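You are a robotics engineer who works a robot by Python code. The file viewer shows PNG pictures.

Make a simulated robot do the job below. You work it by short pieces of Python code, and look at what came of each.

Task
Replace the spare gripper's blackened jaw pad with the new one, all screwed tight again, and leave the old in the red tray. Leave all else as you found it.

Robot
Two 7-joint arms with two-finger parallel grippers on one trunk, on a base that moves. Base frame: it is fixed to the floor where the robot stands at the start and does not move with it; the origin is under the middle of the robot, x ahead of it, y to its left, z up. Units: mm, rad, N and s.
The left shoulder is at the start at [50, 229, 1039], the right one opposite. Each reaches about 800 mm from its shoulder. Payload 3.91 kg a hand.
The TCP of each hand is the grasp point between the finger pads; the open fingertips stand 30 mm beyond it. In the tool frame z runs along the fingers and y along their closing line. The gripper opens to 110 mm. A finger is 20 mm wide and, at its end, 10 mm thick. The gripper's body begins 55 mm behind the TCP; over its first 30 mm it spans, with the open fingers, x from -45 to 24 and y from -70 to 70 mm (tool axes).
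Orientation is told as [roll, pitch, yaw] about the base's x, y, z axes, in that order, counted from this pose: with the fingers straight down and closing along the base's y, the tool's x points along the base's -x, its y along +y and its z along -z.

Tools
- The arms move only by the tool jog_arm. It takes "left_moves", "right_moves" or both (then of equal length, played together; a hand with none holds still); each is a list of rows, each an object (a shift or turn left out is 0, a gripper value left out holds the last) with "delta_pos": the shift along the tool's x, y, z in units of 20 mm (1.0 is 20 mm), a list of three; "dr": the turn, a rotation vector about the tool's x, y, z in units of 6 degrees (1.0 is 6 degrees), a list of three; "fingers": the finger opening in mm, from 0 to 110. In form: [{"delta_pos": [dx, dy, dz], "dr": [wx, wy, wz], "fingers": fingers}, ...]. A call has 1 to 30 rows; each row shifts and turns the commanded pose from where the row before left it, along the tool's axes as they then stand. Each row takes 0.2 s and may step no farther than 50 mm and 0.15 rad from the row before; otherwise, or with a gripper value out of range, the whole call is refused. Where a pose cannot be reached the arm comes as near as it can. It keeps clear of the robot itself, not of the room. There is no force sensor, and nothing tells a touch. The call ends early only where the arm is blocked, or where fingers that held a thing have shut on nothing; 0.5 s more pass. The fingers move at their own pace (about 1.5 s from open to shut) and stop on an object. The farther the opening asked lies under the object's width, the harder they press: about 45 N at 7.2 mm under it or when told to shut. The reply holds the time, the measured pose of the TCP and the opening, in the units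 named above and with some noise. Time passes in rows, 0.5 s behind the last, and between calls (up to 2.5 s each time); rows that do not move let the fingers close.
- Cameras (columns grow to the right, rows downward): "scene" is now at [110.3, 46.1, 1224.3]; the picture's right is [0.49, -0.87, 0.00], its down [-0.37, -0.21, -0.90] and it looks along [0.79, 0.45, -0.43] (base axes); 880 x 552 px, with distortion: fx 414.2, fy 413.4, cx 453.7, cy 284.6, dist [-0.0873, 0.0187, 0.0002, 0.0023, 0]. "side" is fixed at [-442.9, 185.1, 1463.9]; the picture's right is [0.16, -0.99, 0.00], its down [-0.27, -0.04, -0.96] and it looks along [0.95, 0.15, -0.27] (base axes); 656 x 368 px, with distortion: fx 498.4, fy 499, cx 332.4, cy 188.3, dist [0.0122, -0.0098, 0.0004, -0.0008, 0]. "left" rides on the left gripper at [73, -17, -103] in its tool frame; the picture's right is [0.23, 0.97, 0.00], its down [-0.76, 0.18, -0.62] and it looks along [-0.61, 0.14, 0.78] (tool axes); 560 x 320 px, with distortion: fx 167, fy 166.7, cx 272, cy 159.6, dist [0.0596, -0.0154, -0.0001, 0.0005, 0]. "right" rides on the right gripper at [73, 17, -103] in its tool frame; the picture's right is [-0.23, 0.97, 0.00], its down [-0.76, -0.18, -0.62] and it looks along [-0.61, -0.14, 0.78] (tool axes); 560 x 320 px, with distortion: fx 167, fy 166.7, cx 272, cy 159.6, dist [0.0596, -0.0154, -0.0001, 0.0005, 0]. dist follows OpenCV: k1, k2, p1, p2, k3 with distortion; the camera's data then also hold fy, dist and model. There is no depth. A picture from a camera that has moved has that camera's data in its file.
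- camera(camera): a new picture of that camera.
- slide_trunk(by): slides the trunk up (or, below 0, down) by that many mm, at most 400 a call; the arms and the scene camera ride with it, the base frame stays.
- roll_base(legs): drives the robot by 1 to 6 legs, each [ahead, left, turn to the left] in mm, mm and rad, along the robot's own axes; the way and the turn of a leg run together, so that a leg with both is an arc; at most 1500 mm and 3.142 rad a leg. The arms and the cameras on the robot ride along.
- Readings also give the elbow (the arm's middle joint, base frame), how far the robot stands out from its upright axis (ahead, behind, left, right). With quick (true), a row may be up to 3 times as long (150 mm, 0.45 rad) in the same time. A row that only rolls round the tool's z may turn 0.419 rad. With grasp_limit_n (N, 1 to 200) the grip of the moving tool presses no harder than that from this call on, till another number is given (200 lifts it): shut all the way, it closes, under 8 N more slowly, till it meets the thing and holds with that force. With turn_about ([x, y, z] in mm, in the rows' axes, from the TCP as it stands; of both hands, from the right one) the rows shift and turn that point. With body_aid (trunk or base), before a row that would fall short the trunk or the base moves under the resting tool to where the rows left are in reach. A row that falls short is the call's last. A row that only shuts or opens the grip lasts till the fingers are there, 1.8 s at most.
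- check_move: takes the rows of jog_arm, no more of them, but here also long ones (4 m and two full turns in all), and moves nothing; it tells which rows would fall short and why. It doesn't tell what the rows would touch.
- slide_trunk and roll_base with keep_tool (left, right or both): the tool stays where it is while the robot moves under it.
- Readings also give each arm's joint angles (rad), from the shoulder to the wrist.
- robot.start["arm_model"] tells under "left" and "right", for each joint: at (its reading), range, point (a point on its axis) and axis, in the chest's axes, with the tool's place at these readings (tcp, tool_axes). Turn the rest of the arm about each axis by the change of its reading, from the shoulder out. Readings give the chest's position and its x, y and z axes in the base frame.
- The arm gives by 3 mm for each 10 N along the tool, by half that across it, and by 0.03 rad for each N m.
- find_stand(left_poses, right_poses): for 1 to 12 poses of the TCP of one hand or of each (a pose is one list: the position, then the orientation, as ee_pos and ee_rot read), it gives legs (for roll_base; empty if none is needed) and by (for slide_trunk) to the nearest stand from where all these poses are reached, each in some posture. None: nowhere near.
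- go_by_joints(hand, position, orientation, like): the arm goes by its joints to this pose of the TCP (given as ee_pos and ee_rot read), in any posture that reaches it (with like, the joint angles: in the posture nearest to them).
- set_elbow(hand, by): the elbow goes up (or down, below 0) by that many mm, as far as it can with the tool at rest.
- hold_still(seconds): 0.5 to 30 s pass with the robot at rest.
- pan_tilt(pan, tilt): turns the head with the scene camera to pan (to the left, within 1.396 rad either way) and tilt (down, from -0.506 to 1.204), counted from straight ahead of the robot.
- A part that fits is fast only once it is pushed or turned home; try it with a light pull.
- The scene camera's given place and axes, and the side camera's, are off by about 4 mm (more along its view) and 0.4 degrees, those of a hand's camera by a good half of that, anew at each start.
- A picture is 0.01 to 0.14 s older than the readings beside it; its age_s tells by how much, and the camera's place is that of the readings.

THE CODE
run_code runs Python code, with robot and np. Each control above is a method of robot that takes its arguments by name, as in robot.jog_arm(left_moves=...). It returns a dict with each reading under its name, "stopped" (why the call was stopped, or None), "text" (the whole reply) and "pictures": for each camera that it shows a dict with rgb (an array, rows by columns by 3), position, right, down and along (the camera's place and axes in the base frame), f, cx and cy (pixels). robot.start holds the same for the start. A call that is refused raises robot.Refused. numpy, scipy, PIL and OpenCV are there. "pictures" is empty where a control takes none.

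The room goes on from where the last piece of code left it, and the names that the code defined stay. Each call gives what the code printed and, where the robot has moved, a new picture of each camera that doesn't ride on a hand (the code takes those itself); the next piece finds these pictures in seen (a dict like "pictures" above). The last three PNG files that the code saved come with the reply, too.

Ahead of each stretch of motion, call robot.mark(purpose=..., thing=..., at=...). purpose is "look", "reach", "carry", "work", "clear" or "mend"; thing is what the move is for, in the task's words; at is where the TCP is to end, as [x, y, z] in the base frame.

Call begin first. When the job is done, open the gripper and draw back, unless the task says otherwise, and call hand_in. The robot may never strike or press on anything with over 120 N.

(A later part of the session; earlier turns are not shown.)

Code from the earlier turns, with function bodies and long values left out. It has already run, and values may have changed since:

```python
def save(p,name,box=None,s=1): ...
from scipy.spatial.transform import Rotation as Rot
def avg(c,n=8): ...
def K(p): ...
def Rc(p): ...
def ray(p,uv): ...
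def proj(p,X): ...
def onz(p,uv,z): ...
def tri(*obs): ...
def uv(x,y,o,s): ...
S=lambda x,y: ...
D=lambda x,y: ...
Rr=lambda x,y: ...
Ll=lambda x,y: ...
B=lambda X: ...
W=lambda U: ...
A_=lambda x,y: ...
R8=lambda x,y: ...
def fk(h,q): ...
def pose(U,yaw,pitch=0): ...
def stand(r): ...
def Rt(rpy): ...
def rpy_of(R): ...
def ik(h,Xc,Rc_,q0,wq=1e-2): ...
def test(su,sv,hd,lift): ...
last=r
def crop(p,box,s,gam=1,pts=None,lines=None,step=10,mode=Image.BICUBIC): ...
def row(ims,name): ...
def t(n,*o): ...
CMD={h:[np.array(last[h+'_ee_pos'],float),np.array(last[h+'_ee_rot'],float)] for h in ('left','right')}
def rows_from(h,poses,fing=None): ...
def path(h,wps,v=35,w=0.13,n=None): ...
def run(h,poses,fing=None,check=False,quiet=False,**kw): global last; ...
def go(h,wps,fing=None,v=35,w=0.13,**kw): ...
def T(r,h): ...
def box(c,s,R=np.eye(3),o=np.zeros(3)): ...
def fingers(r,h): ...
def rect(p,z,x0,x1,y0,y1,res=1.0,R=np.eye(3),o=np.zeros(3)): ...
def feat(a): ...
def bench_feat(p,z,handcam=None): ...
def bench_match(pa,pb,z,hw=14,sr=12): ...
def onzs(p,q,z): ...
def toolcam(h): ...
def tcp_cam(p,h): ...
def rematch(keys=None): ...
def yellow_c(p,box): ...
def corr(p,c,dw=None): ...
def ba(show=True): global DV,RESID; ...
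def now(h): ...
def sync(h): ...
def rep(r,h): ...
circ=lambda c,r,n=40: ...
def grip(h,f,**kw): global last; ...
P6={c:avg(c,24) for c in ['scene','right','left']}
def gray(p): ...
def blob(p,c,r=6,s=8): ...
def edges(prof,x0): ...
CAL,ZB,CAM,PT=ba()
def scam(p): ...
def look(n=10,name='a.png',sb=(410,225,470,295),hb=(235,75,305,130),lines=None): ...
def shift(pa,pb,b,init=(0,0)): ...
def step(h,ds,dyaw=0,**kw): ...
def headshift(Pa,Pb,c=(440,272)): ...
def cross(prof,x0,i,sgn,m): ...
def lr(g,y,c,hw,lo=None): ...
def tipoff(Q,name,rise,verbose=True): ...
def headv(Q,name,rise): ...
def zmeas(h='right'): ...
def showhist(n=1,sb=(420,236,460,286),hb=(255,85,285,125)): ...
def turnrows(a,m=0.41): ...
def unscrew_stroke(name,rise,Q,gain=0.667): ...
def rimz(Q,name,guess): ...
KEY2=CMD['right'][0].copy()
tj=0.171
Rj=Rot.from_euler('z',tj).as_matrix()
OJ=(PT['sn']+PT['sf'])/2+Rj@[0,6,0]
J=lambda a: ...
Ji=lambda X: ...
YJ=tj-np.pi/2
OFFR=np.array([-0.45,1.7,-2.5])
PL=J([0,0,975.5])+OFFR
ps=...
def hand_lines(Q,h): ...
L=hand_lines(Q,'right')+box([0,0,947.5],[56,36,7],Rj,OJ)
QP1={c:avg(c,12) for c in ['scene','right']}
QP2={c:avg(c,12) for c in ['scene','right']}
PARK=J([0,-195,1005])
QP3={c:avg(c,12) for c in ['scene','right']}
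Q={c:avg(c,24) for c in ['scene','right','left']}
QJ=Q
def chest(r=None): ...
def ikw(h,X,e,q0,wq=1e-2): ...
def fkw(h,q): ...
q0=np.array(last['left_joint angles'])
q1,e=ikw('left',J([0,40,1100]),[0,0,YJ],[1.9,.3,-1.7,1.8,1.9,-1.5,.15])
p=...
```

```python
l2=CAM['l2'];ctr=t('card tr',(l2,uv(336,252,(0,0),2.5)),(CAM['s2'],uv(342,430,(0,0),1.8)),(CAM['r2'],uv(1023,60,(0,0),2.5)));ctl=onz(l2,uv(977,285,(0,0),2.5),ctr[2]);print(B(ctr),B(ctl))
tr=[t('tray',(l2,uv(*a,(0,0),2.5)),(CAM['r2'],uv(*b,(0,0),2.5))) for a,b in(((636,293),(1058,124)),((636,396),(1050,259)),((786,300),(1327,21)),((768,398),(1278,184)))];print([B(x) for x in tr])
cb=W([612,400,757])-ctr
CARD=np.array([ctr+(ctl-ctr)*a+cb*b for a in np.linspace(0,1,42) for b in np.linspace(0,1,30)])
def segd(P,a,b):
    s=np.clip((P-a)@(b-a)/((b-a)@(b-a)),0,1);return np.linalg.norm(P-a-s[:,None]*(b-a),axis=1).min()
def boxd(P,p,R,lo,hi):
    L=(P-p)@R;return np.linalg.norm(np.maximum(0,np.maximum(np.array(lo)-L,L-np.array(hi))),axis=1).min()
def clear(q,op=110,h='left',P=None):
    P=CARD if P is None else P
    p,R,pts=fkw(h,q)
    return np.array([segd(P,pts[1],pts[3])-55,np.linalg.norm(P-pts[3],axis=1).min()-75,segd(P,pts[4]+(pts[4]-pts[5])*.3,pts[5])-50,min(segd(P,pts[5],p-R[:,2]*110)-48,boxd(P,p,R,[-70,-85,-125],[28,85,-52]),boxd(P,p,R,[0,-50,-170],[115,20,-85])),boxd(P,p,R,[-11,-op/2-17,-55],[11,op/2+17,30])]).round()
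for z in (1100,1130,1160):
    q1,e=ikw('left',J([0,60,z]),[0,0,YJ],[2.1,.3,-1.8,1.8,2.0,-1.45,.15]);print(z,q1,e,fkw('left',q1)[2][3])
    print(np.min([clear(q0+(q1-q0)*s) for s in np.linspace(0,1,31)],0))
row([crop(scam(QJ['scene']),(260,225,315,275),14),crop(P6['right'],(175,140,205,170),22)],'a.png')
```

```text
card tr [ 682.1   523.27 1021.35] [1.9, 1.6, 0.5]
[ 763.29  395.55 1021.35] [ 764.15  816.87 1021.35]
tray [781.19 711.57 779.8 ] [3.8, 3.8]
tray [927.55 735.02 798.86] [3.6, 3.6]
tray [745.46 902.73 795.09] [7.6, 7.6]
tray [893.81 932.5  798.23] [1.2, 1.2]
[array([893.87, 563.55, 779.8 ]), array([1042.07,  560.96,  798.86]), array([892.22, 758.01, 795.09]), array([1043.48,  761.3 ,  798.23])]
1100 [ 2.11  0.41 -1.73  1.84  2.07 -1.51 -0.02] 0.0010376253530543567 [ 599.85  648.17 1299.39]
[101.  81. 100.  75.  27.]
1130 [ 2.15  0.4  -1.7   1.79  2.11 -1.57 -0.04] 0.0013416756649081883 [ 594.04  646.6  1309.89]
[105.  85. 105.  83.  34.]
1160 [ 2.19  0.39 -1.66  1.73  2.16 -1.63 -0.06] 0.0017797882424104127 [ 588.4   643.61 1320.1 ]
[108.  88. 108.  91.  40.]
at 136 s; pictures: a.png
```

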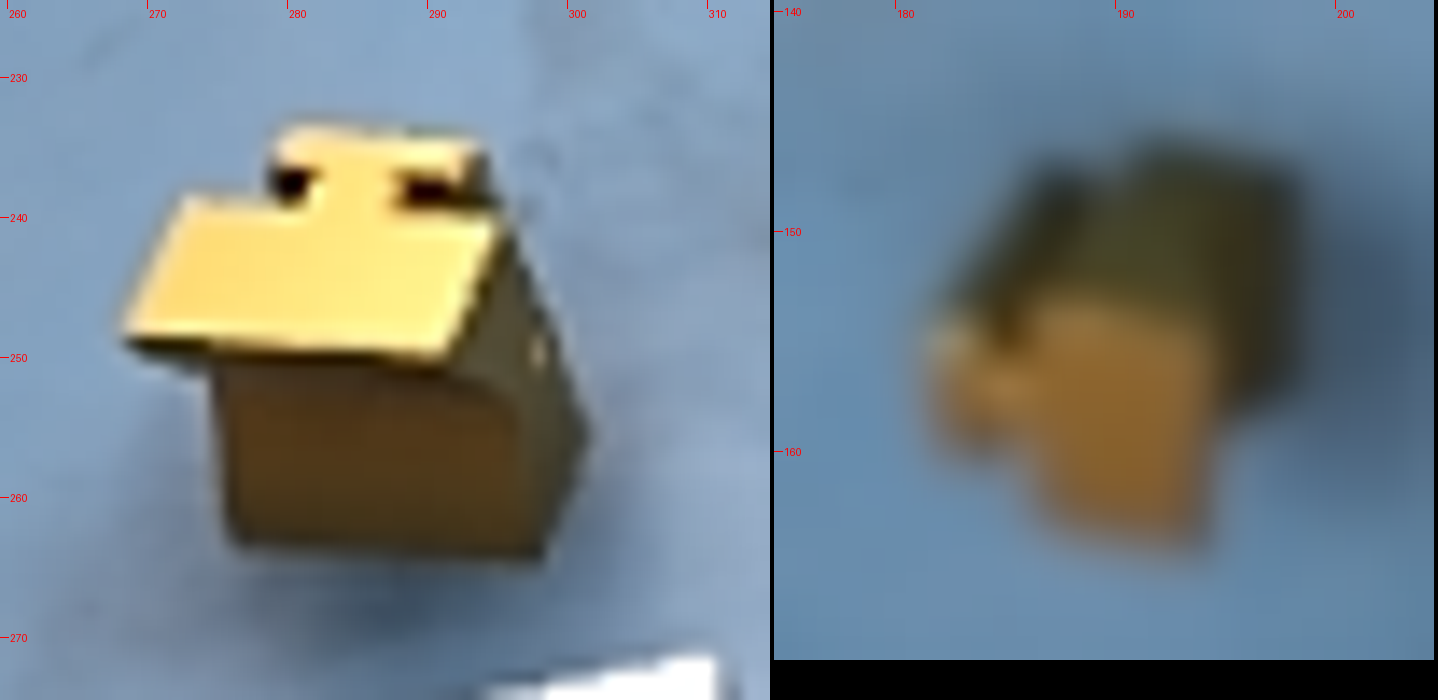

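```python
PG=J([0,31,944])
robot.mark(purpose='reach',thing='blackened jaw pad',at=PG.tolist())
X=J([0,50,1150]);q1,e=ikw('left',X,[0,0,YJ],[2.1,.3,-1.8,1.8,2.0,-1.45,.15])
r=robot.go_by_joints(hand='left',position=X.tolist(),orientation=[0,0,float(YJ)],like=q1.tolist());last=r
CMD['left']=[X,np.array([0,0,YJ])];rep(r,'left')
assert r['stopped'] is None
QL0={c:avg(c,12) for c in ['scene','left']}
go('left',[(J([0,32,1050]),None),(J([0,31,995]),None)],60,v=35)
QL1={c:avg(c,12) for c in ['scene','left']}
save(QL0['left'],'a.png',None,2.2)
def jaw_lines():
    z=944;Tt=np.array([[-28,17.5,z],[-5.5,17.5,z],[-5.5,12,z],[-12.5,12,z],[-12.5,5,z],[12.5,5,z],[12.5,12,z],[5.5,12,z],[5.5,17.5,z],[28,17.5,z],[28,-17.5,z],[-28,-17.5,z],[-28,17.5,z]])
    return [J(Tt),circ(J([-16,-6,z]),3),circ(J([16,-6,z]),3)]
L=jaw_lines()+hand_lines(QL1,'left')
row([crop(corr(QL1['left'],CAL['left']),(215,60,330,175),8,0.6,lines=L),crop(scam(QL1['scene']),(375,215,465,320),8,0.6,lines=L)],'b.png')
```

```text
t 139.7 left stop None cmd [ 675.46  347.01 1150.  ] yaw -1.400 | cam d [ 0.28  0.43 -0.22] mrad [ 1.36  4.23 -5.69] | read d [ 0.04  0.69 -0.3 ] | fk d [-0.35 -0.23  1.51] open 110.1 q [ 2.19  0.36 -1.69  1.72  2.16 -1.6  -0.07] elb [ 594.  634. 1323.] chest [ 294.6  317.  1150.9]
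t 141.4 left stop None cmd [678.7  328.28 995.  ] yaw -1.400 | cam d [ 1.38 -0.72 -0.37] mrad [ 4.09  3.1  -4.03] | read d [-0.6  -0.18 -0.5 ] | fk d [ 1.34  0.78 -0.39] open 59.8 q [ 1.98  0.29 -1.89  1.84  1.91 -1.29  0.05] elb [ 633.  613. 1264.] chest [ 295.   318.5 1148.2]
at 141 s; pictures: scene, side, a.png, b.png
```

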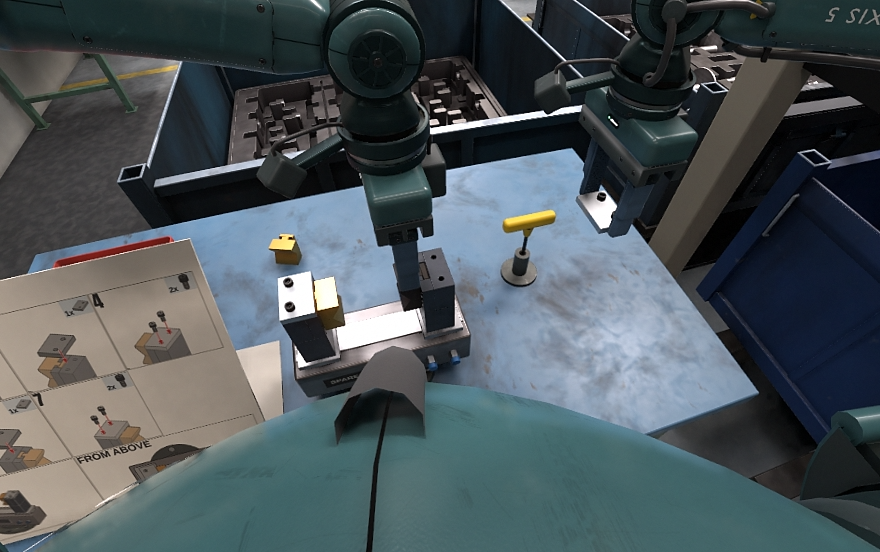

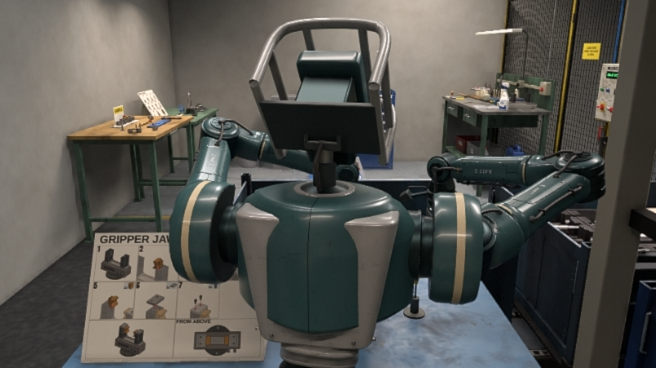

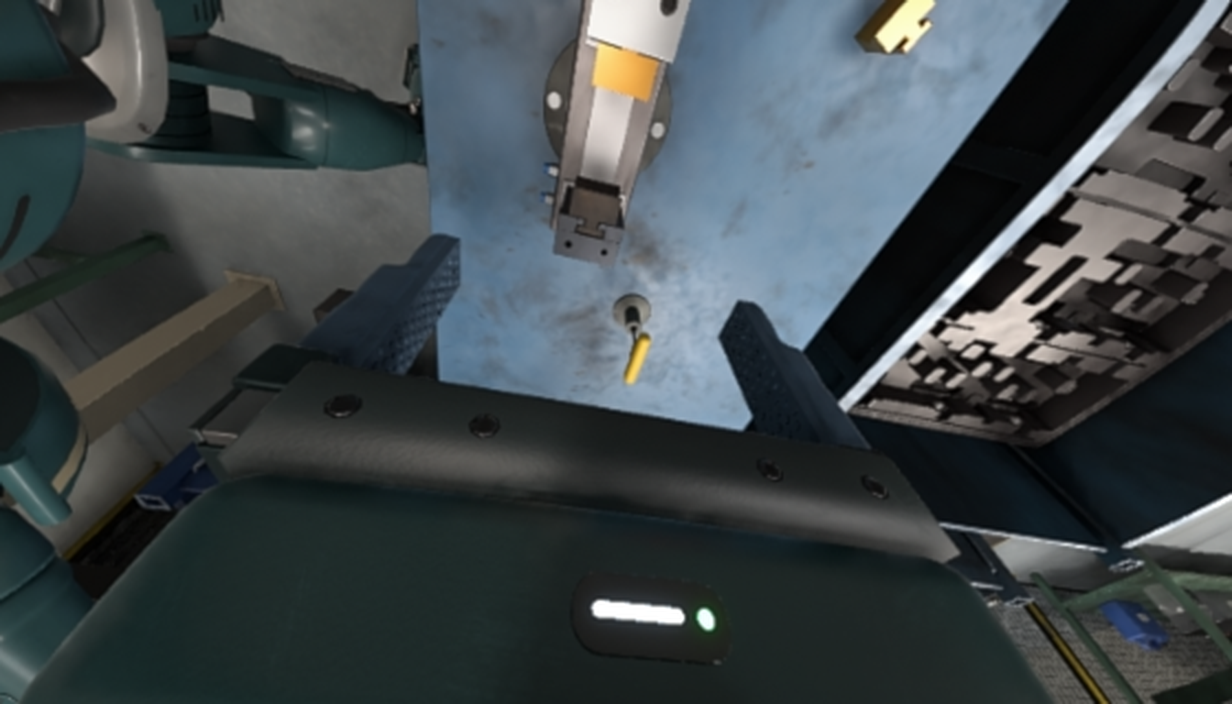

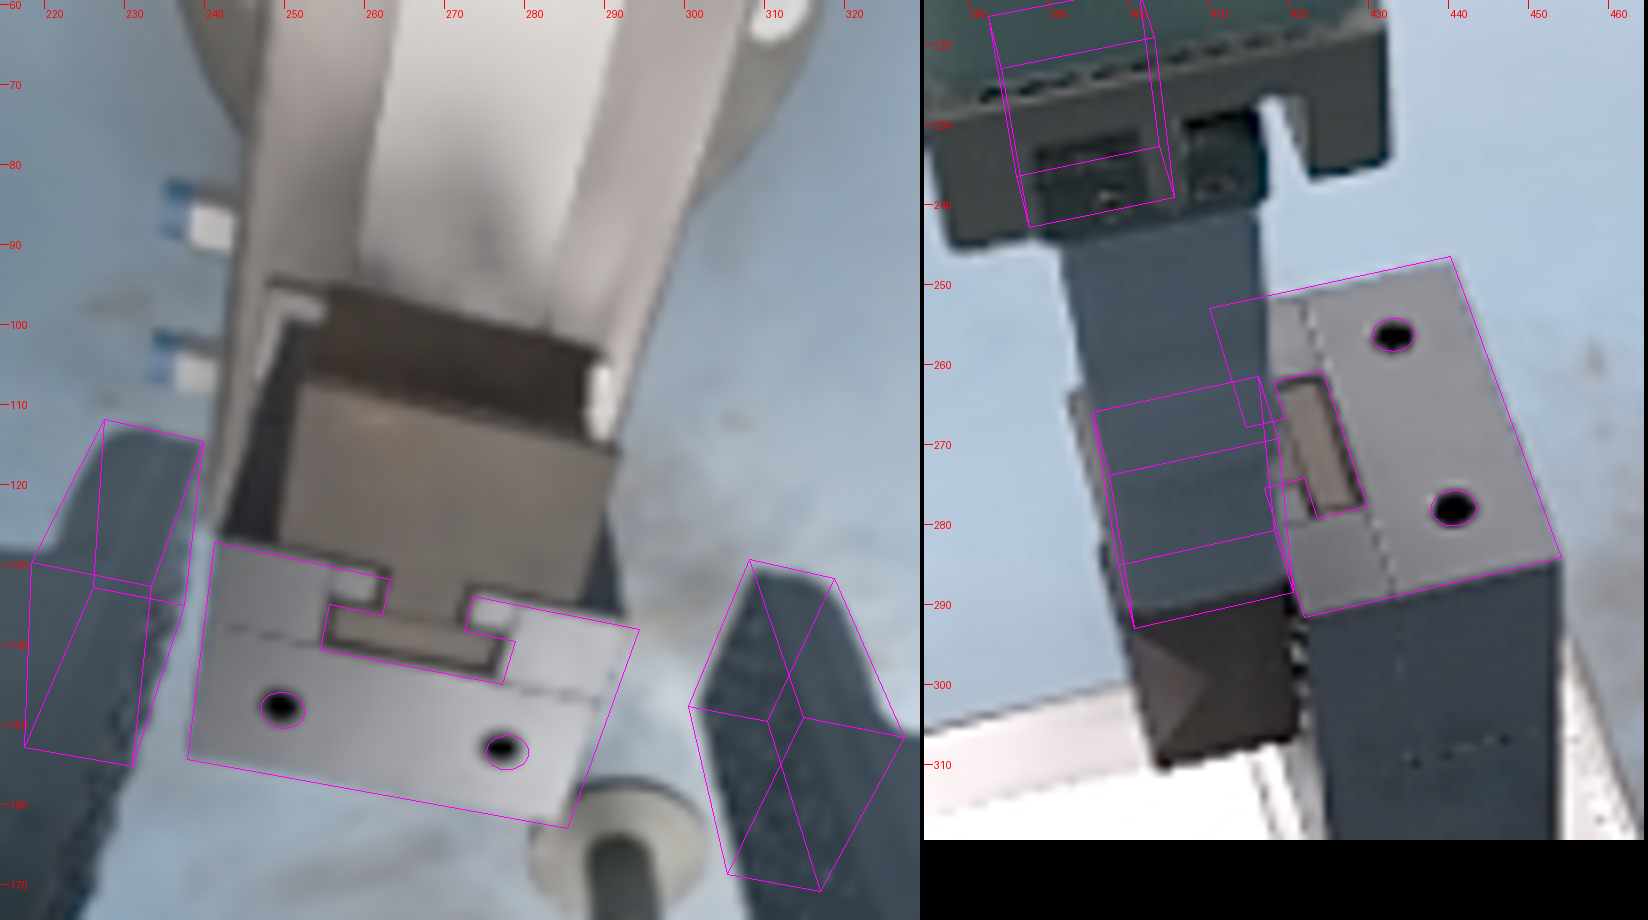

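```python
OFFL=np.array([-1.0,0,0.3]);EL=np.array([0,0,YJ+0.004])
go('left',[(PG+OFFL+[0,0,30],EL),(PG+OFFL,None)],52,v=18)
grip('left',0)
QL2={c:avg(c,12) for c in ['scene','left']}
robot.mark(purpose='work',thing='blackened jaw pad, sliding it out of the slot',at=(PG+[0,0,50]).tolist())
step('left',[(0,0,2),(0,0,3),(0,0,3),(0,0,2)])
QL3={c:avg(c,12) for c in ['scene','left']}
row([crop(q['scene'],(375,235,465,335),8,0.6) for q in(QL2,QL3)],'a.png')
row([crop(q['left'],(215,95,325,195),7,0.6) for q in(QL2,QL3)],'b.png')
```

```text
t 142.6 left stop None cmd [677.7  328.28 944.3 ] yaw -1.396 | cam d [ 0.95  0.4  -0.93] mrad [1.83 3.48 0.82] | read d [ 1.5   0.12 -0.8 ] | fk d [ 1.33  0.92 -0.61] open 51.9 q [ 1.9   0.27 -1.97  1.86  1.81 -1.2   0.1 ] elb [ 640.  608. 1239.] chest [ 295.6  318.3 1150. ]
t 143.4 left stop None cmd [677.7  328.28 944.3 ] yaw -1.396 | cam d [ 0.37  0.15 -1.01] mrad [ 1.59  3.56 -0.24] | read d [ 1.   -0.08 -0.9 ] | fk d [ 1.17  0.92 -0.53] open 39.6 q [ 1.9   0.27 -1.97  1.86  1.81 -1.2   0.1 ] elb [ 640.  608. 1239.] chest [ 295.4  318.3 1150. ]
t 144.5 left stop None cmd [677.7  328.28 954.3 ] yaw -1.396 | cam d [-0.71  0.61 -2.94] mrad [3.09 0.86 3.28] | read d [-0.8   1.22 -0.4 ] | fk d [ 0.4   1.1  -2.03] open 39.6 q [ 1.91  0.27 -1.96  1.86  1.82 -1.21  0.1 ] elb [ 638.  609. 1243.] chest [ 296.   318.3 1149.9]
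at 144 s; pictures: scene, side, a.png, b.png
```

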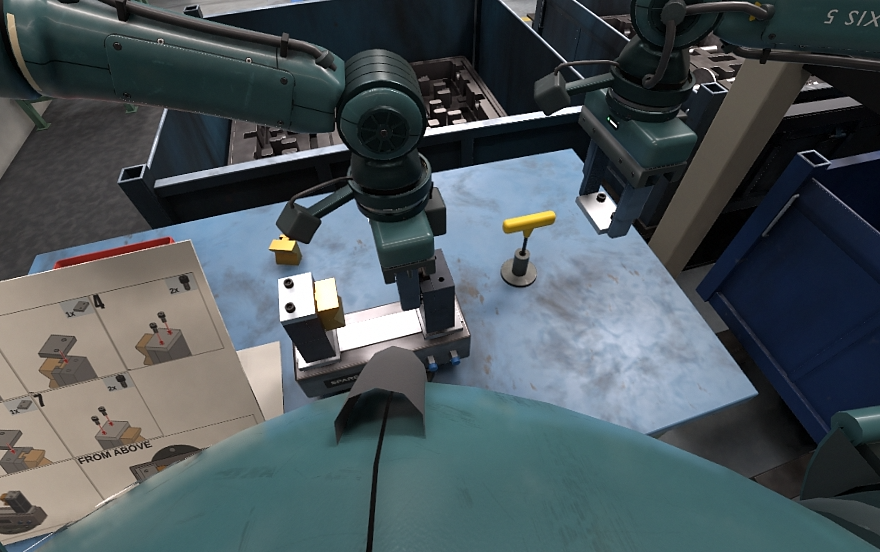

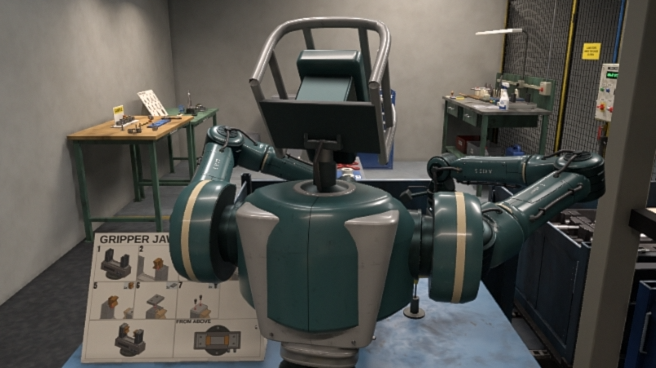

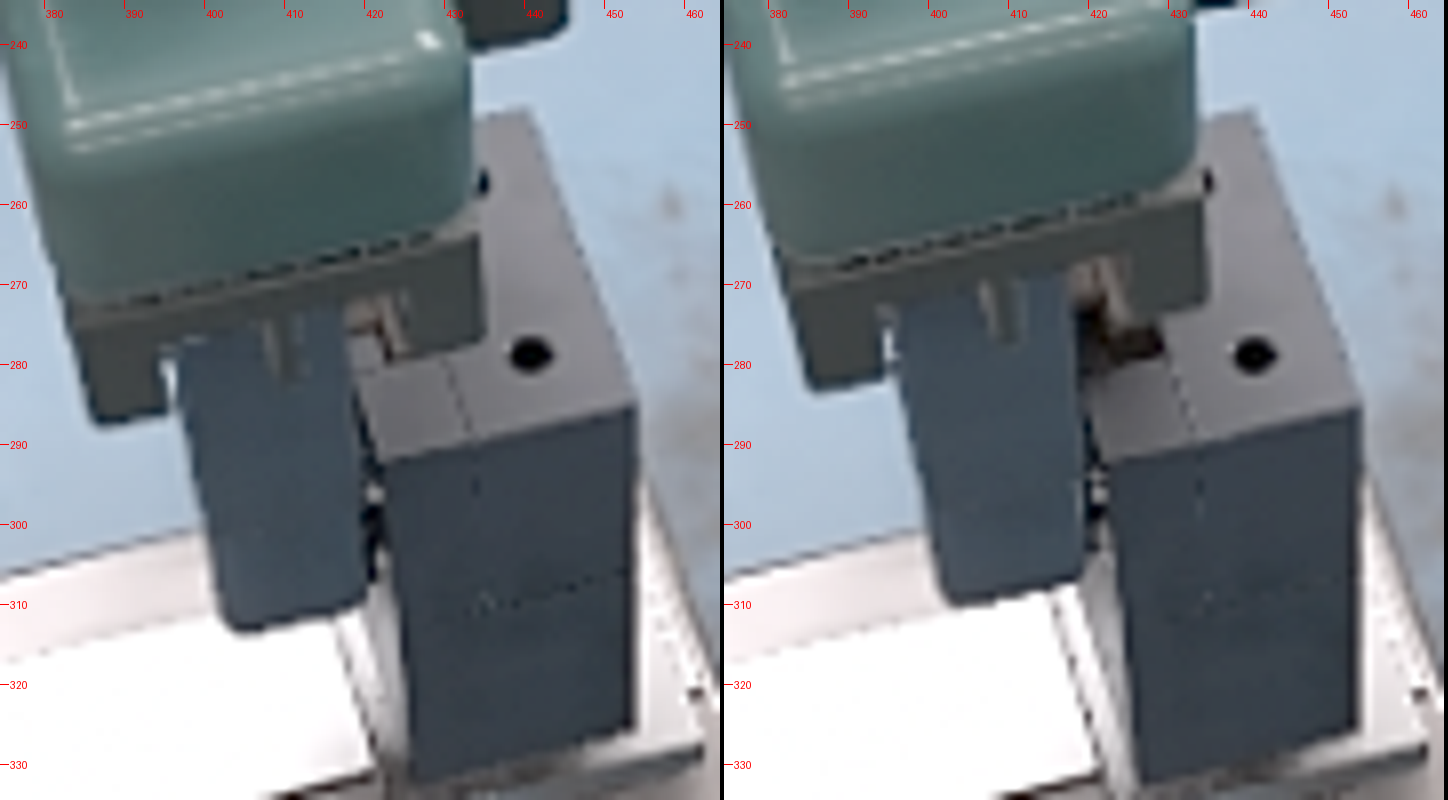

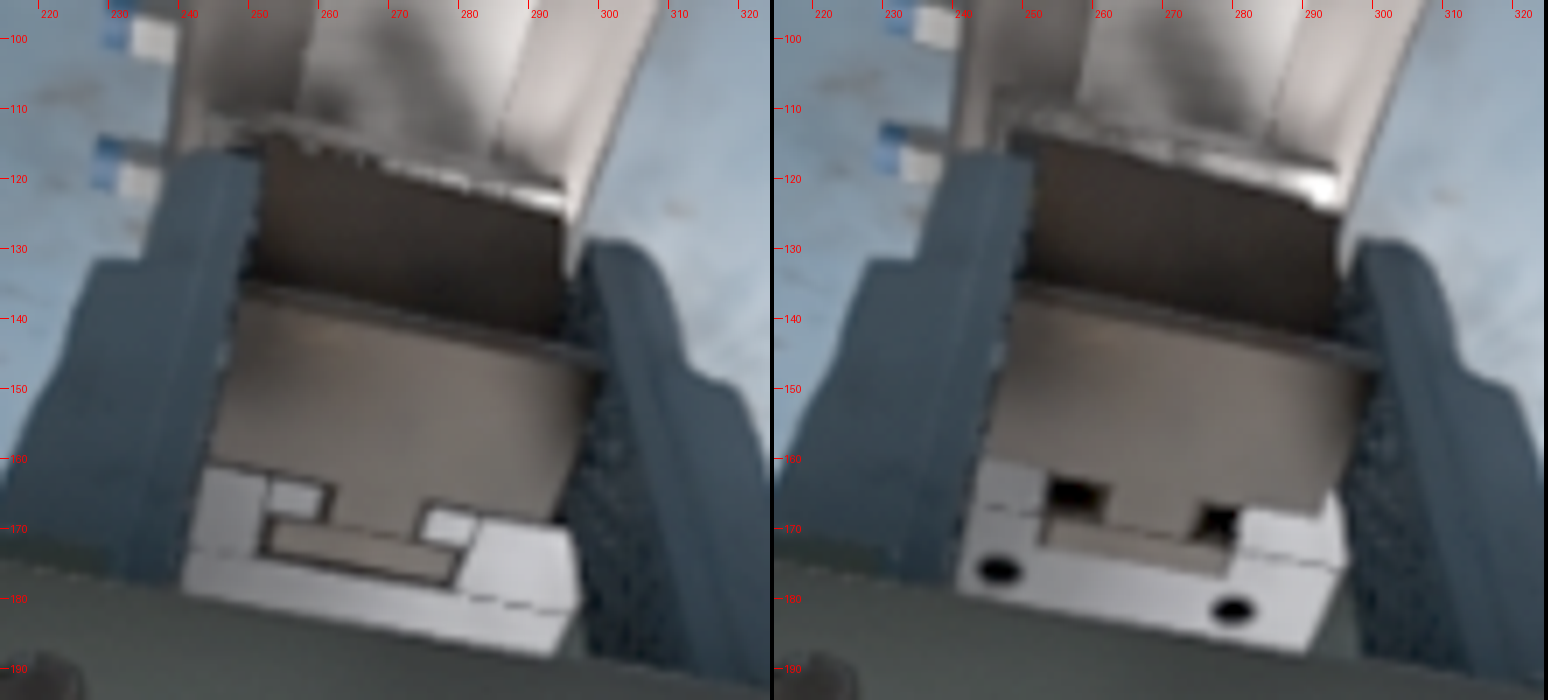

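```python
step('left',[(0,0,4),(0,0,6),(0,0,6),(0,0,6),(0,0,4)])
QL4={c:avg(c,16) for c in ['scene','left']};RL4=last
step('left',[(0,0,3),(0,0,4),(0,0,3)])
QL5={c:avg(c,16) for c in ['scene','left']};RL5=last;CL5=[CMD['left'][0].copy(),CMD['left'][1].copy()]
row([crop(q['scene'],(380,225,460,315),10,0.6) for q in(QL4,QL5)],'a.png')
row([crop(q['left'],(215,85,325,195),7,0.6) for q in(QL4,QL5)],'b.png')
for z in (902,904,906): print(z,Ji(onz(CAM['s2'],(403,311.3),z)))
print(Ji(onz(CAM['s2'],(399.6,291.2),944)))
```

```text
t 145.7 left stop None cmd [677.7  328.28 980.3 ] yaw -1.396 | cam d [ 0.04  0.44 -0.68] mrad [2.23 4.42 0.68] | read d [0.3  1.32 1.2 ] | fk d [ 1.01  0.66 -0.35] open 39.6 q [ 1.95  0.28 -1.91  1.85  1.87 -1.27  0.08] elb [ 632.  613. 1254.] chest [ 295.7  318.3 1150. ]
t 146.6 left stop None cmd [677.7  328.28 990.3 ] yaw -1.396 | cam d [ 0.76 -0.1   0.14] mrad [2.54 3.03 1.75] | read d [2.4  1.02 0.8 ] | fk d [1.41 0.39 0.8 ] open 39.6 q [ 1.96  0.29 -1.89  1.85  1.89 -1.29  0.07] elb [ 634.  614. 1258.] chest [ 295.7  318.3 1150. ]
902 [-18.15  39.66 902.  ]
904 [-19.49  39.76 904.  ]
906 [-20.83  39.85 906.  ]
[-20.57  39.65 944.  ]
at 147 s; pictures: scene, side, a.png, b.png
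```

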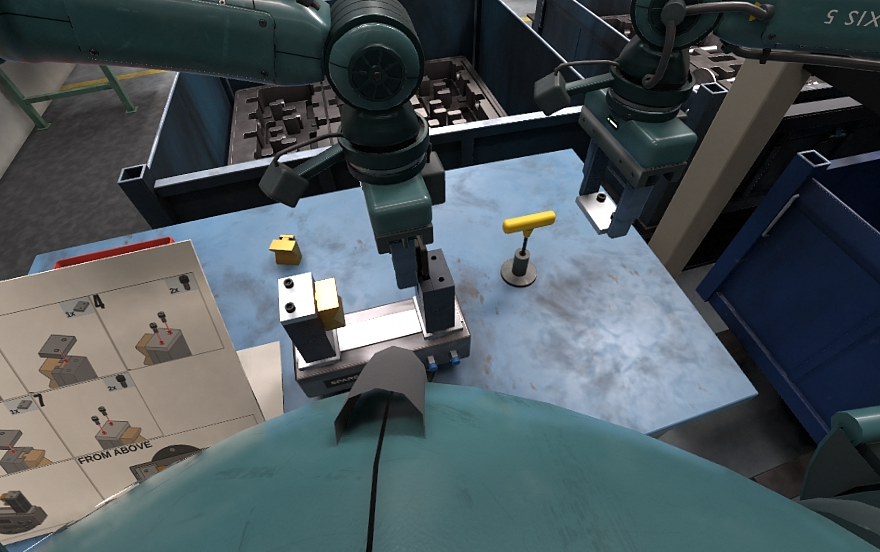

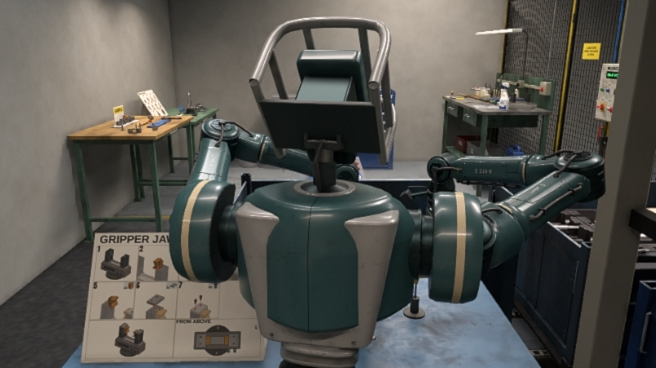

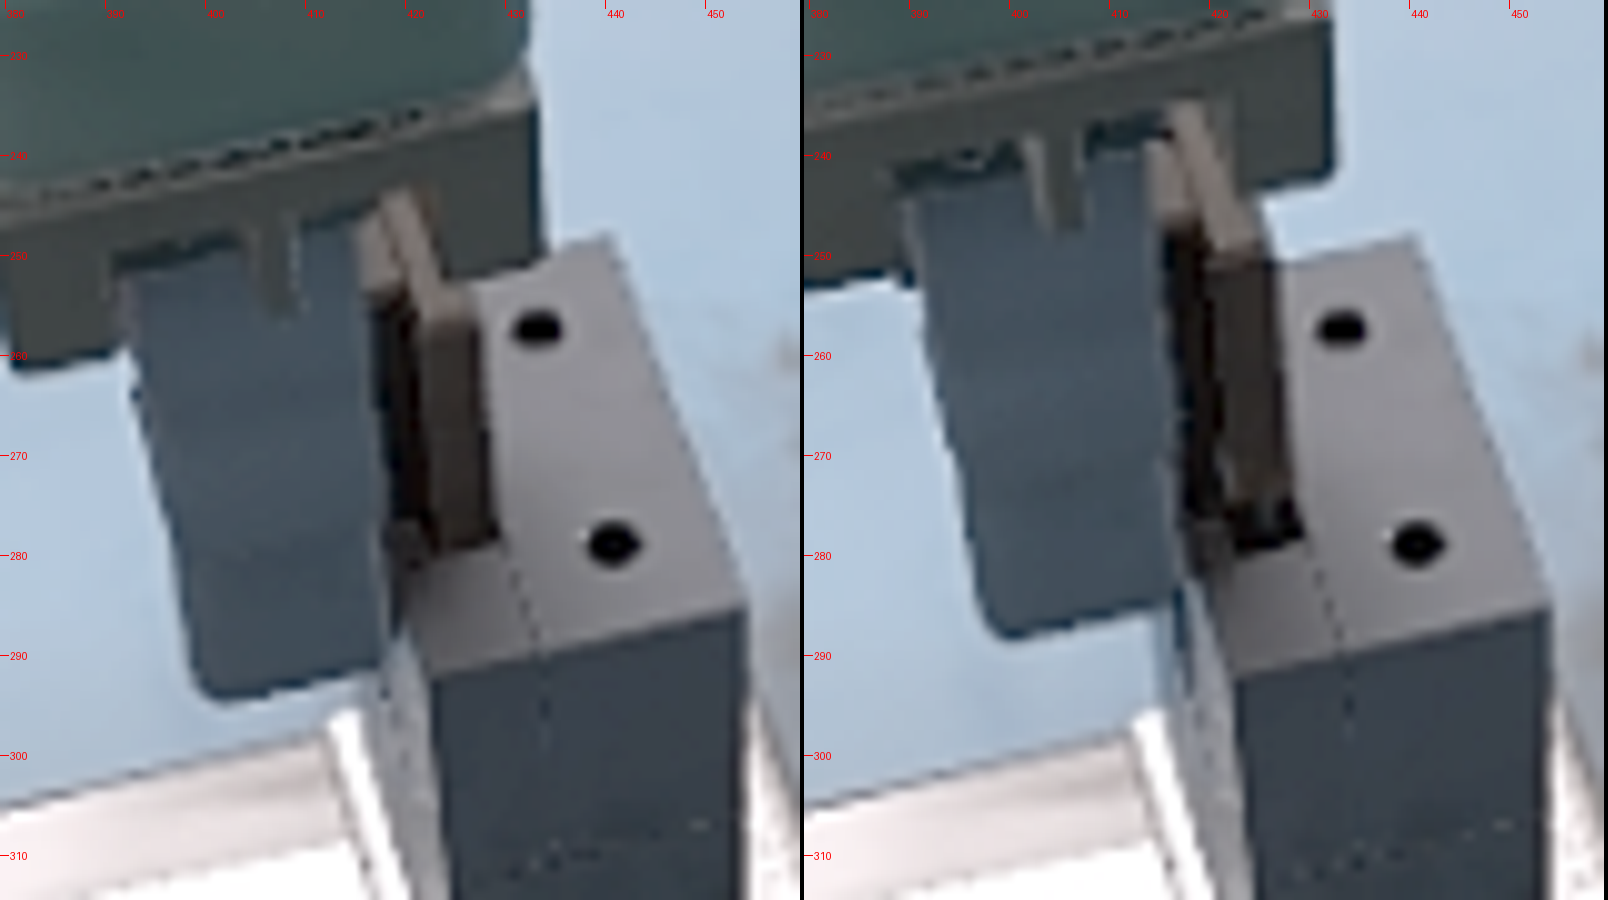

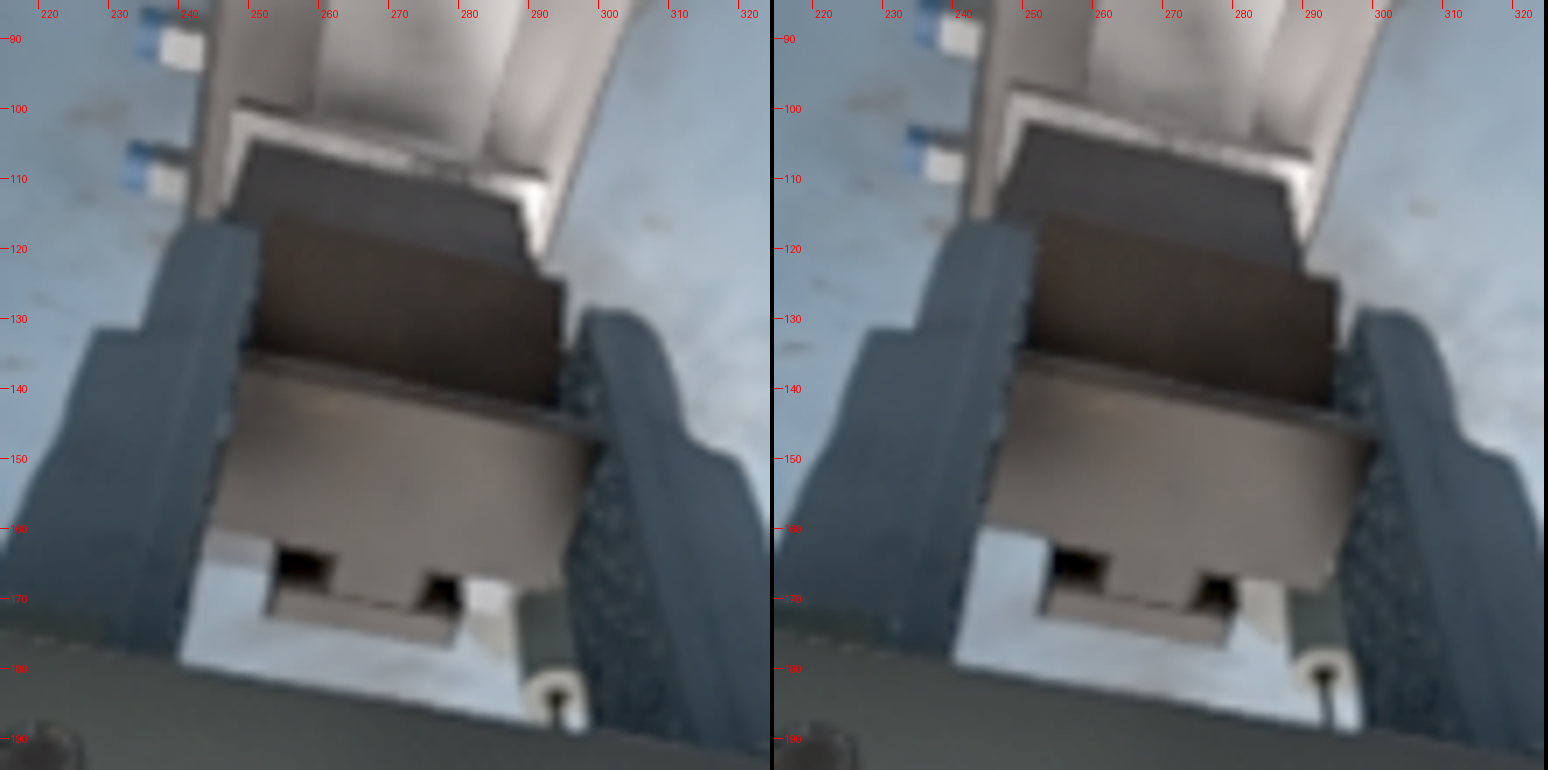

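```python
sj=scam(QJ['scene'])
np_c=np.array([onz(sj,q,796.5) for q in((268.2,248.3),(291.3,250.2),(295.3,240.2),(272.8,238.3))]);print(np_c,[np.linalg.norm(np_c[i]-np_c[i-1]) for i in range(4)])
d=np_c[0]+np_c[3]-np_c[1]-np_c[2];YN=np.arctan2(d[1],d[0])-np.pi/2;d=np_c[2]+np_c[3]-np_c[1]-np_c[0];print(YN,np.arctan2(d[1],d[0]),np_c.mean(0),B(np_c.mean(0)),[onz(sj,q,757) for q in((276,263.3),(298,264.8))])
def sim(h,ps,q=None,op=52,every=3):
    q=np.array(last[h+'_joint angles']) if q is None else q
    for i,(p,e) in enumerate(ps):
        q,er=ikw(h,p,e,q)
        if i%every==0 or i==len(ps)-1: print(i,B(p).round(),round(e[2],2),q,round(er,1),'elb',B(fkw(h,q)[2][3]).round(),clear(q,op))
    return q
YT=-0.15
TR=W([955,630,800])
wpsT=[(W([790,205,1005]),None),(W([905,270,1000]),[0,0,-1.15]),(W([950,450,950]),[0,0,-0.6]),(TR+W([0,-15,85]),[0,0,YT]),(TR+[0,0,50],None)]
ps=path('left',wpsT+[(TR,None),(TR+[0,0,60],None),(np_c.mean(0)+[0,0,65],[0,0,YN]),(np_c.mean(0),None)],v=35)
sim('left',ps)
go('left',wpsT+[(TR,None)],check=True)
```

```text
[[879.47 558.19 796.5 ]
 [870.31 518.61 796.5 ]
 [892.28 514.63 796.5 ]
 [901.68 553.9  796.5 ]] [np.float64(22.612823134411464), np.float64(40.62494015518652), np.float64(22.33023377023397), np.float64(40.37648030343938)]
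-0.23124946622145015 -0.18516627261789967 [885.93 536.33 796.5 ] [966.26 372.66 796.5 ] [array([880.27, 558.58, 757.  ]), array([872.15, 519.43, 757.  ])]
0 [733. 203. 993.] -1.4 [ 1.96  0.29 -1.89  1.83  1.89 -1.29  0.05] 0.0 elb [ 729.  494. 1258.] [179. 165. 159.  96. 181.]
3 [ 800.  207. 1005.] -1.39 [ 1.93  0.29 -1.89  1.6   1.91 -1.36 -0.17] 0.0 elb [ 732.  494. 1250.] [172. 156. 159. 101. 178.]
6 [ 877.  239. 1003.] -1.26 [ 1.88  0.32 -1.92  1.35  1.92 -1.41 -0.3 ] 0.0 elb [ 736.  501. 1235.] [158. 141. 154.  96. 167.]
9 [913. 294. 997.] -1.08 [ 1.87  0.41 -1.95  1.3   1.91 -1.41 -0.26] 0.0 elb [ 734.  531. 1229.] [154. 135. 152.  90. 149.]
12 [932. 365. 978.] -0.86 [ 1.86  0.56 -2.01  1.32  1.89 -1.37 -0.17] 0.0 elb [ 724.  576. 1221.] [148. 128. 139.  79. 134.]
15 [948. 441. 953.] -0.63 [ 1.84  0.69 -2.06  1.29  1.86 -1.34 -0.11] 0.0 elb [ 711.  614. 1207.] [138. 118. 121.  71. 147.]
18 [956. 518. 931.] -0.39 [ 1.82  0.82 -2.1   1.24  1.85 -1.3  -0.04] 0.0 elb [ 695.  647. 1195.] [132. 112. 103.  68. 164.]
21 [955. 592. 903.] -0.18 [ 1.77  0.92 -2.13  1.16  1.85 -1.26 -0.01] 0.0 elb [ 679.  672. 1180.] [125. 105.  80.  67. 178.]
24 [955. 630. 847.] -0.15 [ 1.63  0.92 -2.13  1.03  1.89 -1.16 -0.11] 0.0 elb [ 680.  672. 1152.] [100.  80.  43.  67. 204.]
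27 [955. 630. 828.] -0.15 [ 1.58  0.9  -2.13  1.    1.9  -1.12 -0.12] 0.0 elb [ 684.  668. 1142.] [ 90.  70.  31.  70. 214.]
30 [956. 609. 861.] -0.16 [ 1.67  0.91 -2.13  1.08  1.87 -1.18 -0.05] 0.0 elb [ 682.  670. 1160.] [106.  86.  53.  67. 198.]
33 [960. 513. 861.] -0.19 [ 1.68  0.76 -2.13  1.16  1.85 -1.17  0.14] 0.0 elb [ 708.  631. 1164.] [ 99.  79.  63.  71. 201.]
36 [965. 409. 861.] -0.22 [ 1.65  0.54 -2.1   1.11  1.87 -1.17  0.28] 0.0 elb [ 735.  568. 1162.] [ 89.  69.  72.  76. 205.]
39 [966. 373. 856.] -0.23 [ 1.63  0.45 -2.09  1.05  1.88 -1.18  0.3 ] 0.0 elb [ 743.  541. 1156.] [ 81.  61.  69.  81. 216.]
42 [966. 373. 796.] -0.23 [ 1.5   0.4  -2.1   0.94  1.87 -1.09  0.26] 0.0 elb [ 744.  525. 1119.] [ 45.  25.  33.  97. 244.]
22 every row is in reach
at 147 s; pictures: scene, side
```

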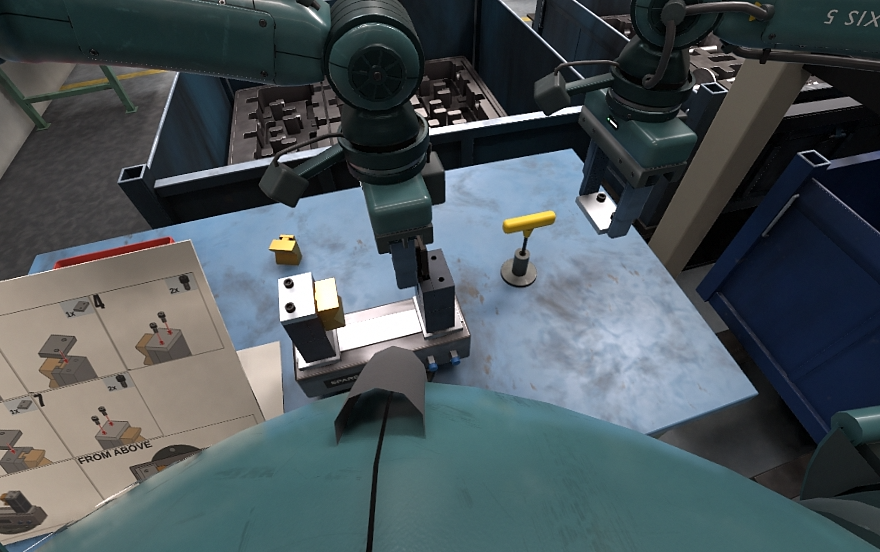

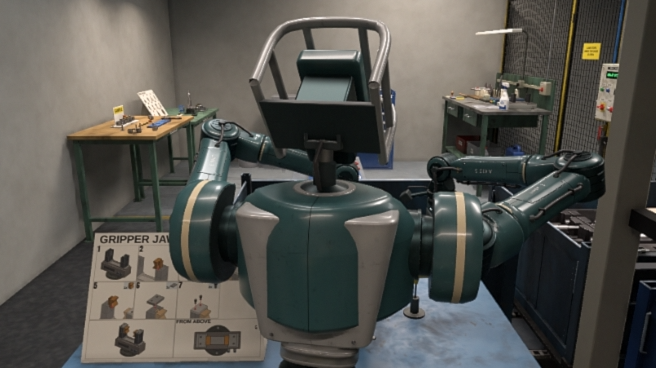

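```python
robot.mark(purpose='carry',thing='blackened jaw pad to the red tray',at=TR.tolist())
wpsT=[(W([760,204,1003]),None),(W([905,270,1000]),[0,0,-1.15]),(W([950,450,955]),[0,0,-0.6]),(TR+[0,0,85],[0,0,YT])]
go('left',wpsT,v=38)
print(clear(np.array(last['left_joint angles']),40))
sim('left',path('left',[(TR,None)],v=25),every=2)
QT={c:avg(c,8) for c in ['scene','left']}
o,R=tcp_cam(QT['left'],'left')
crop(corr(QT['left'],CAL['left']),(60,0,460,220),4,0.7,step=20,lines=box([-8,0,85+20],[35,40,40],R,o)+box([0,0,85+15],[20,86,30],R,o)).save('a.png')
```

```text
t 151.4 left stop None cmd [829.72 787.71 885.  ] yaw -0.150 | cam d [ 0.54  0.42 -0.51] mrad [ 0.5   5.49 -0.27] | read d [ 1.88 -0.91  1.2 ] | fk d [2.09 0.24 0.48] open 39.6 q [ 1.72  0.94 -2.13  1.06  1.87 -1.24 -0.09] elb [ 546.  785. 1167.] chest [ 295.8  318.5 1149.7]
[116.  96.  66.  69. 189.]
0 [955. 630. 878.] -0.15 [ 1.71  0.95 -2.13  1.07  1.87 -1.22 -0.09] 0.0 elb [ 675.  679. 1165.] [114.  94.  61.  66. 189.]
2 [955. 630. 842.] -0.15 [ 1.62  0.92 -2.13  1.02  1.89 -1.15 -0.11] 0.0 elb [ 681.  672. 1149.] [ 97.  77.  39.  67. 207.]
4 [955. 630. 806.] -0.15 [ 1.53  0.88 -2.12  0.96  1.91 -1.09 -0.14] 0.0 elb [ 688.  662. 1130.] [ 78.  58.  18.  80. 225.]
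5 [955. 630. 800.] -0.15 [ 1.51  0.87 -2.12  0.94  1.92 -1.08 -0.14] 0.0 elb [ 689.  660. 1126.] [ 74.  54.  15.  83. 228.]
at 151 s; pictures: scene, side, a.png
```

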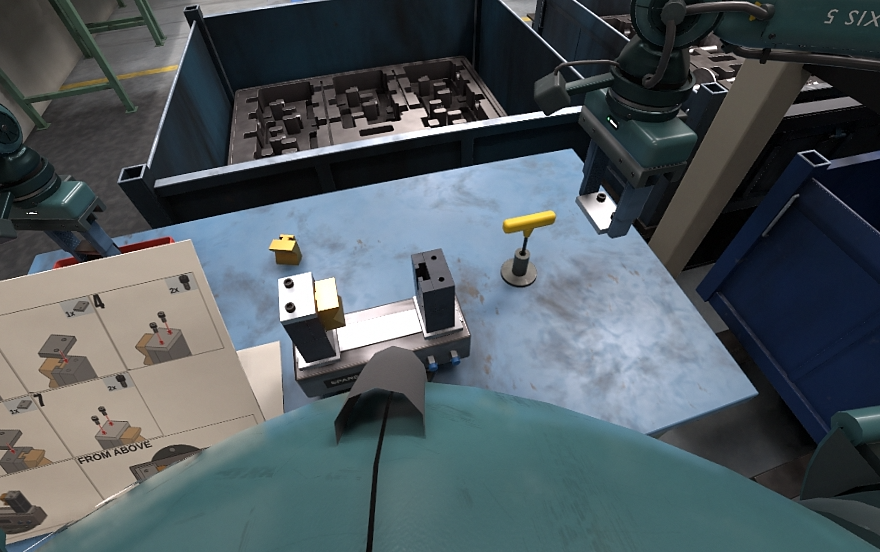

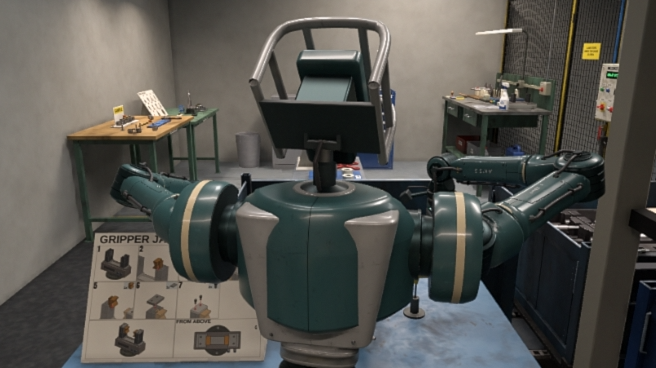

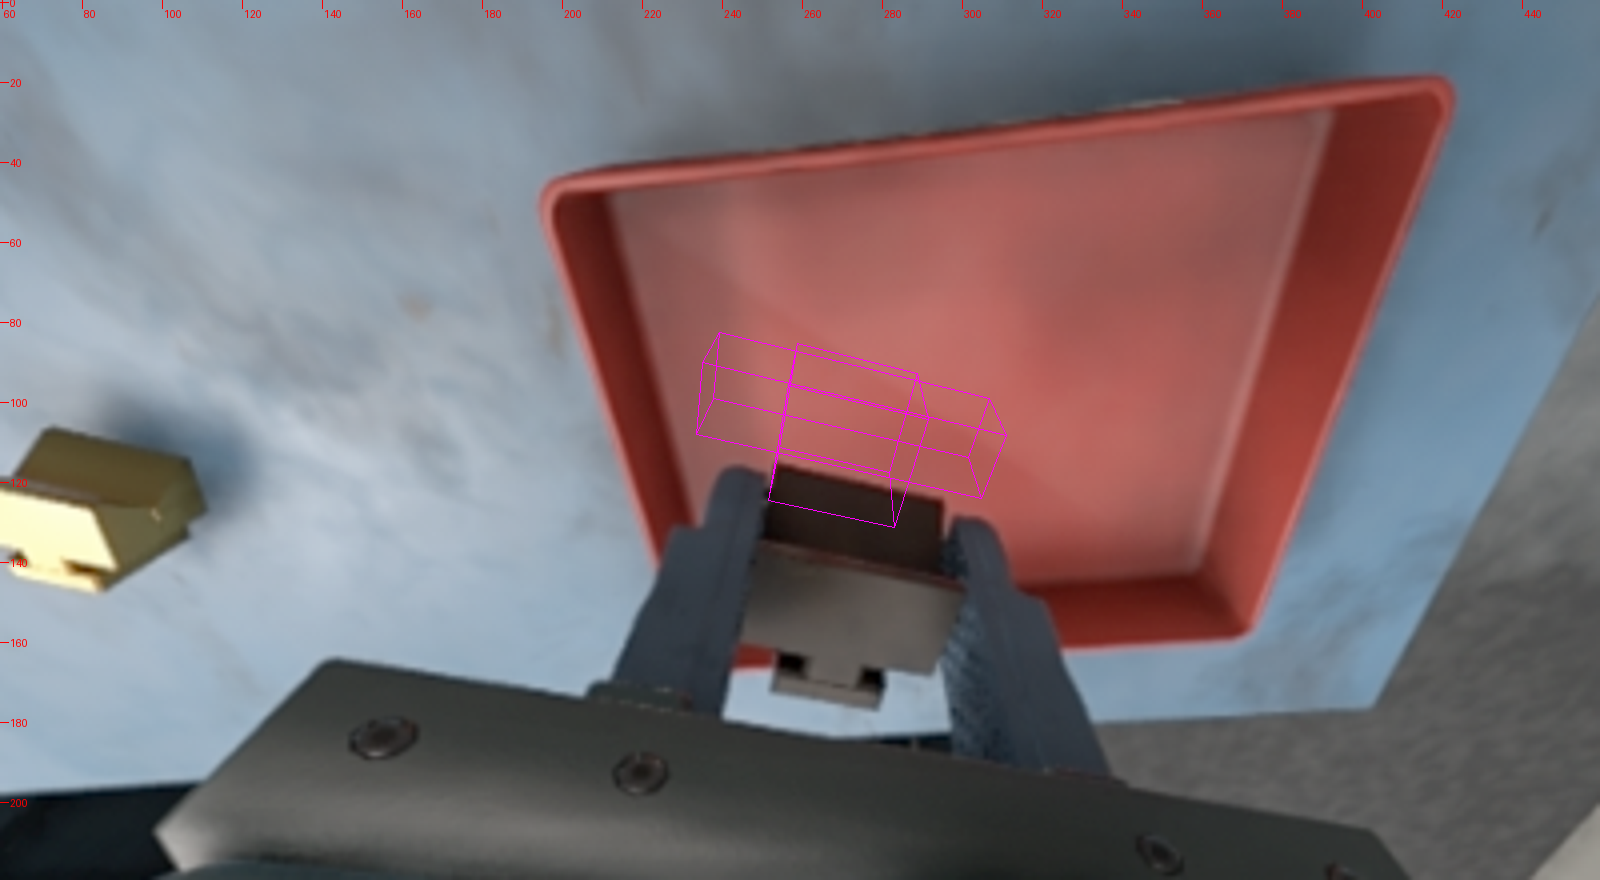

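```python
r=robot.set_elbow(hand='left',by=40);last=r;rep(r,'left')
print(clear(np.array(last['left_joint angles']),40))
q=sim('left',path('left',[(TR,None)],v=25),every=5)
assert clear(q,52).min()>22
go('left',[(TR+[0,0,12],None),(TR+[0,0,-0.5],None)],v=20)
print(clear(np.array(last['left_joint angles']),40))
QT2={c:avg(c,8) for c in ['scene','left']}
crop(corr(QT2['left'],CAL['left']),(60,0,460,220),4,0.7,step=20).save('a.png')
```

```text
t 152.3 left stop None cmd [829.72 787.71 885.  ] yaw -0.150 | cam d [2.48 0.2  1.52] mrad [-1.    2.32 -2.45] | read d [ 1.78 -0.71  1.  ] | fk d [ 1.28 -0.4   2.61] open 39.6 q [ 1.87  0.86 -2.47  1.07  2.11 -1.12 -0.15] elb [ 557.  770. 1198.] chest [ 295.4  318.  1150.6]
[140. 120.  86.  68. 188.]
0 [955. 630. 878.] -0.15 [ 1.86  0.86 -2.47  1.07  2.11 -1.1  -0.15] 0.0 elb [ 684.  661. 1195.] [136. 116.  79.  66. 189.]
5 [955. 630. 800.] -0.15 [ 1.63  0.8  -2.43  0.94  2.17 -0.98 -0.21] 0.0 elb [ 700.  644. 1149.] [ 88.  68.  32.  83. 228.]
t 153.8 left stop None cmd [829.72 787.71 799.5 ] yaw -0.150 | cam d [-0.39  1.53  2.38] mrad [-0.69 -1.18  1.56] | read d [0.48 2.19 3.8 ] | fk d [0.2  1.4  4.21] open 39.6 q [ 1.5   0.87 -2.1   0.92  1.91 -1.09 -0.15] elb [ 562.  768. 1126.] chest [ 293.6  317.  1150.3]
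[ 75.  55.  15.  82. 228.]
at 154 s; pictures: scene, side, a.png
```

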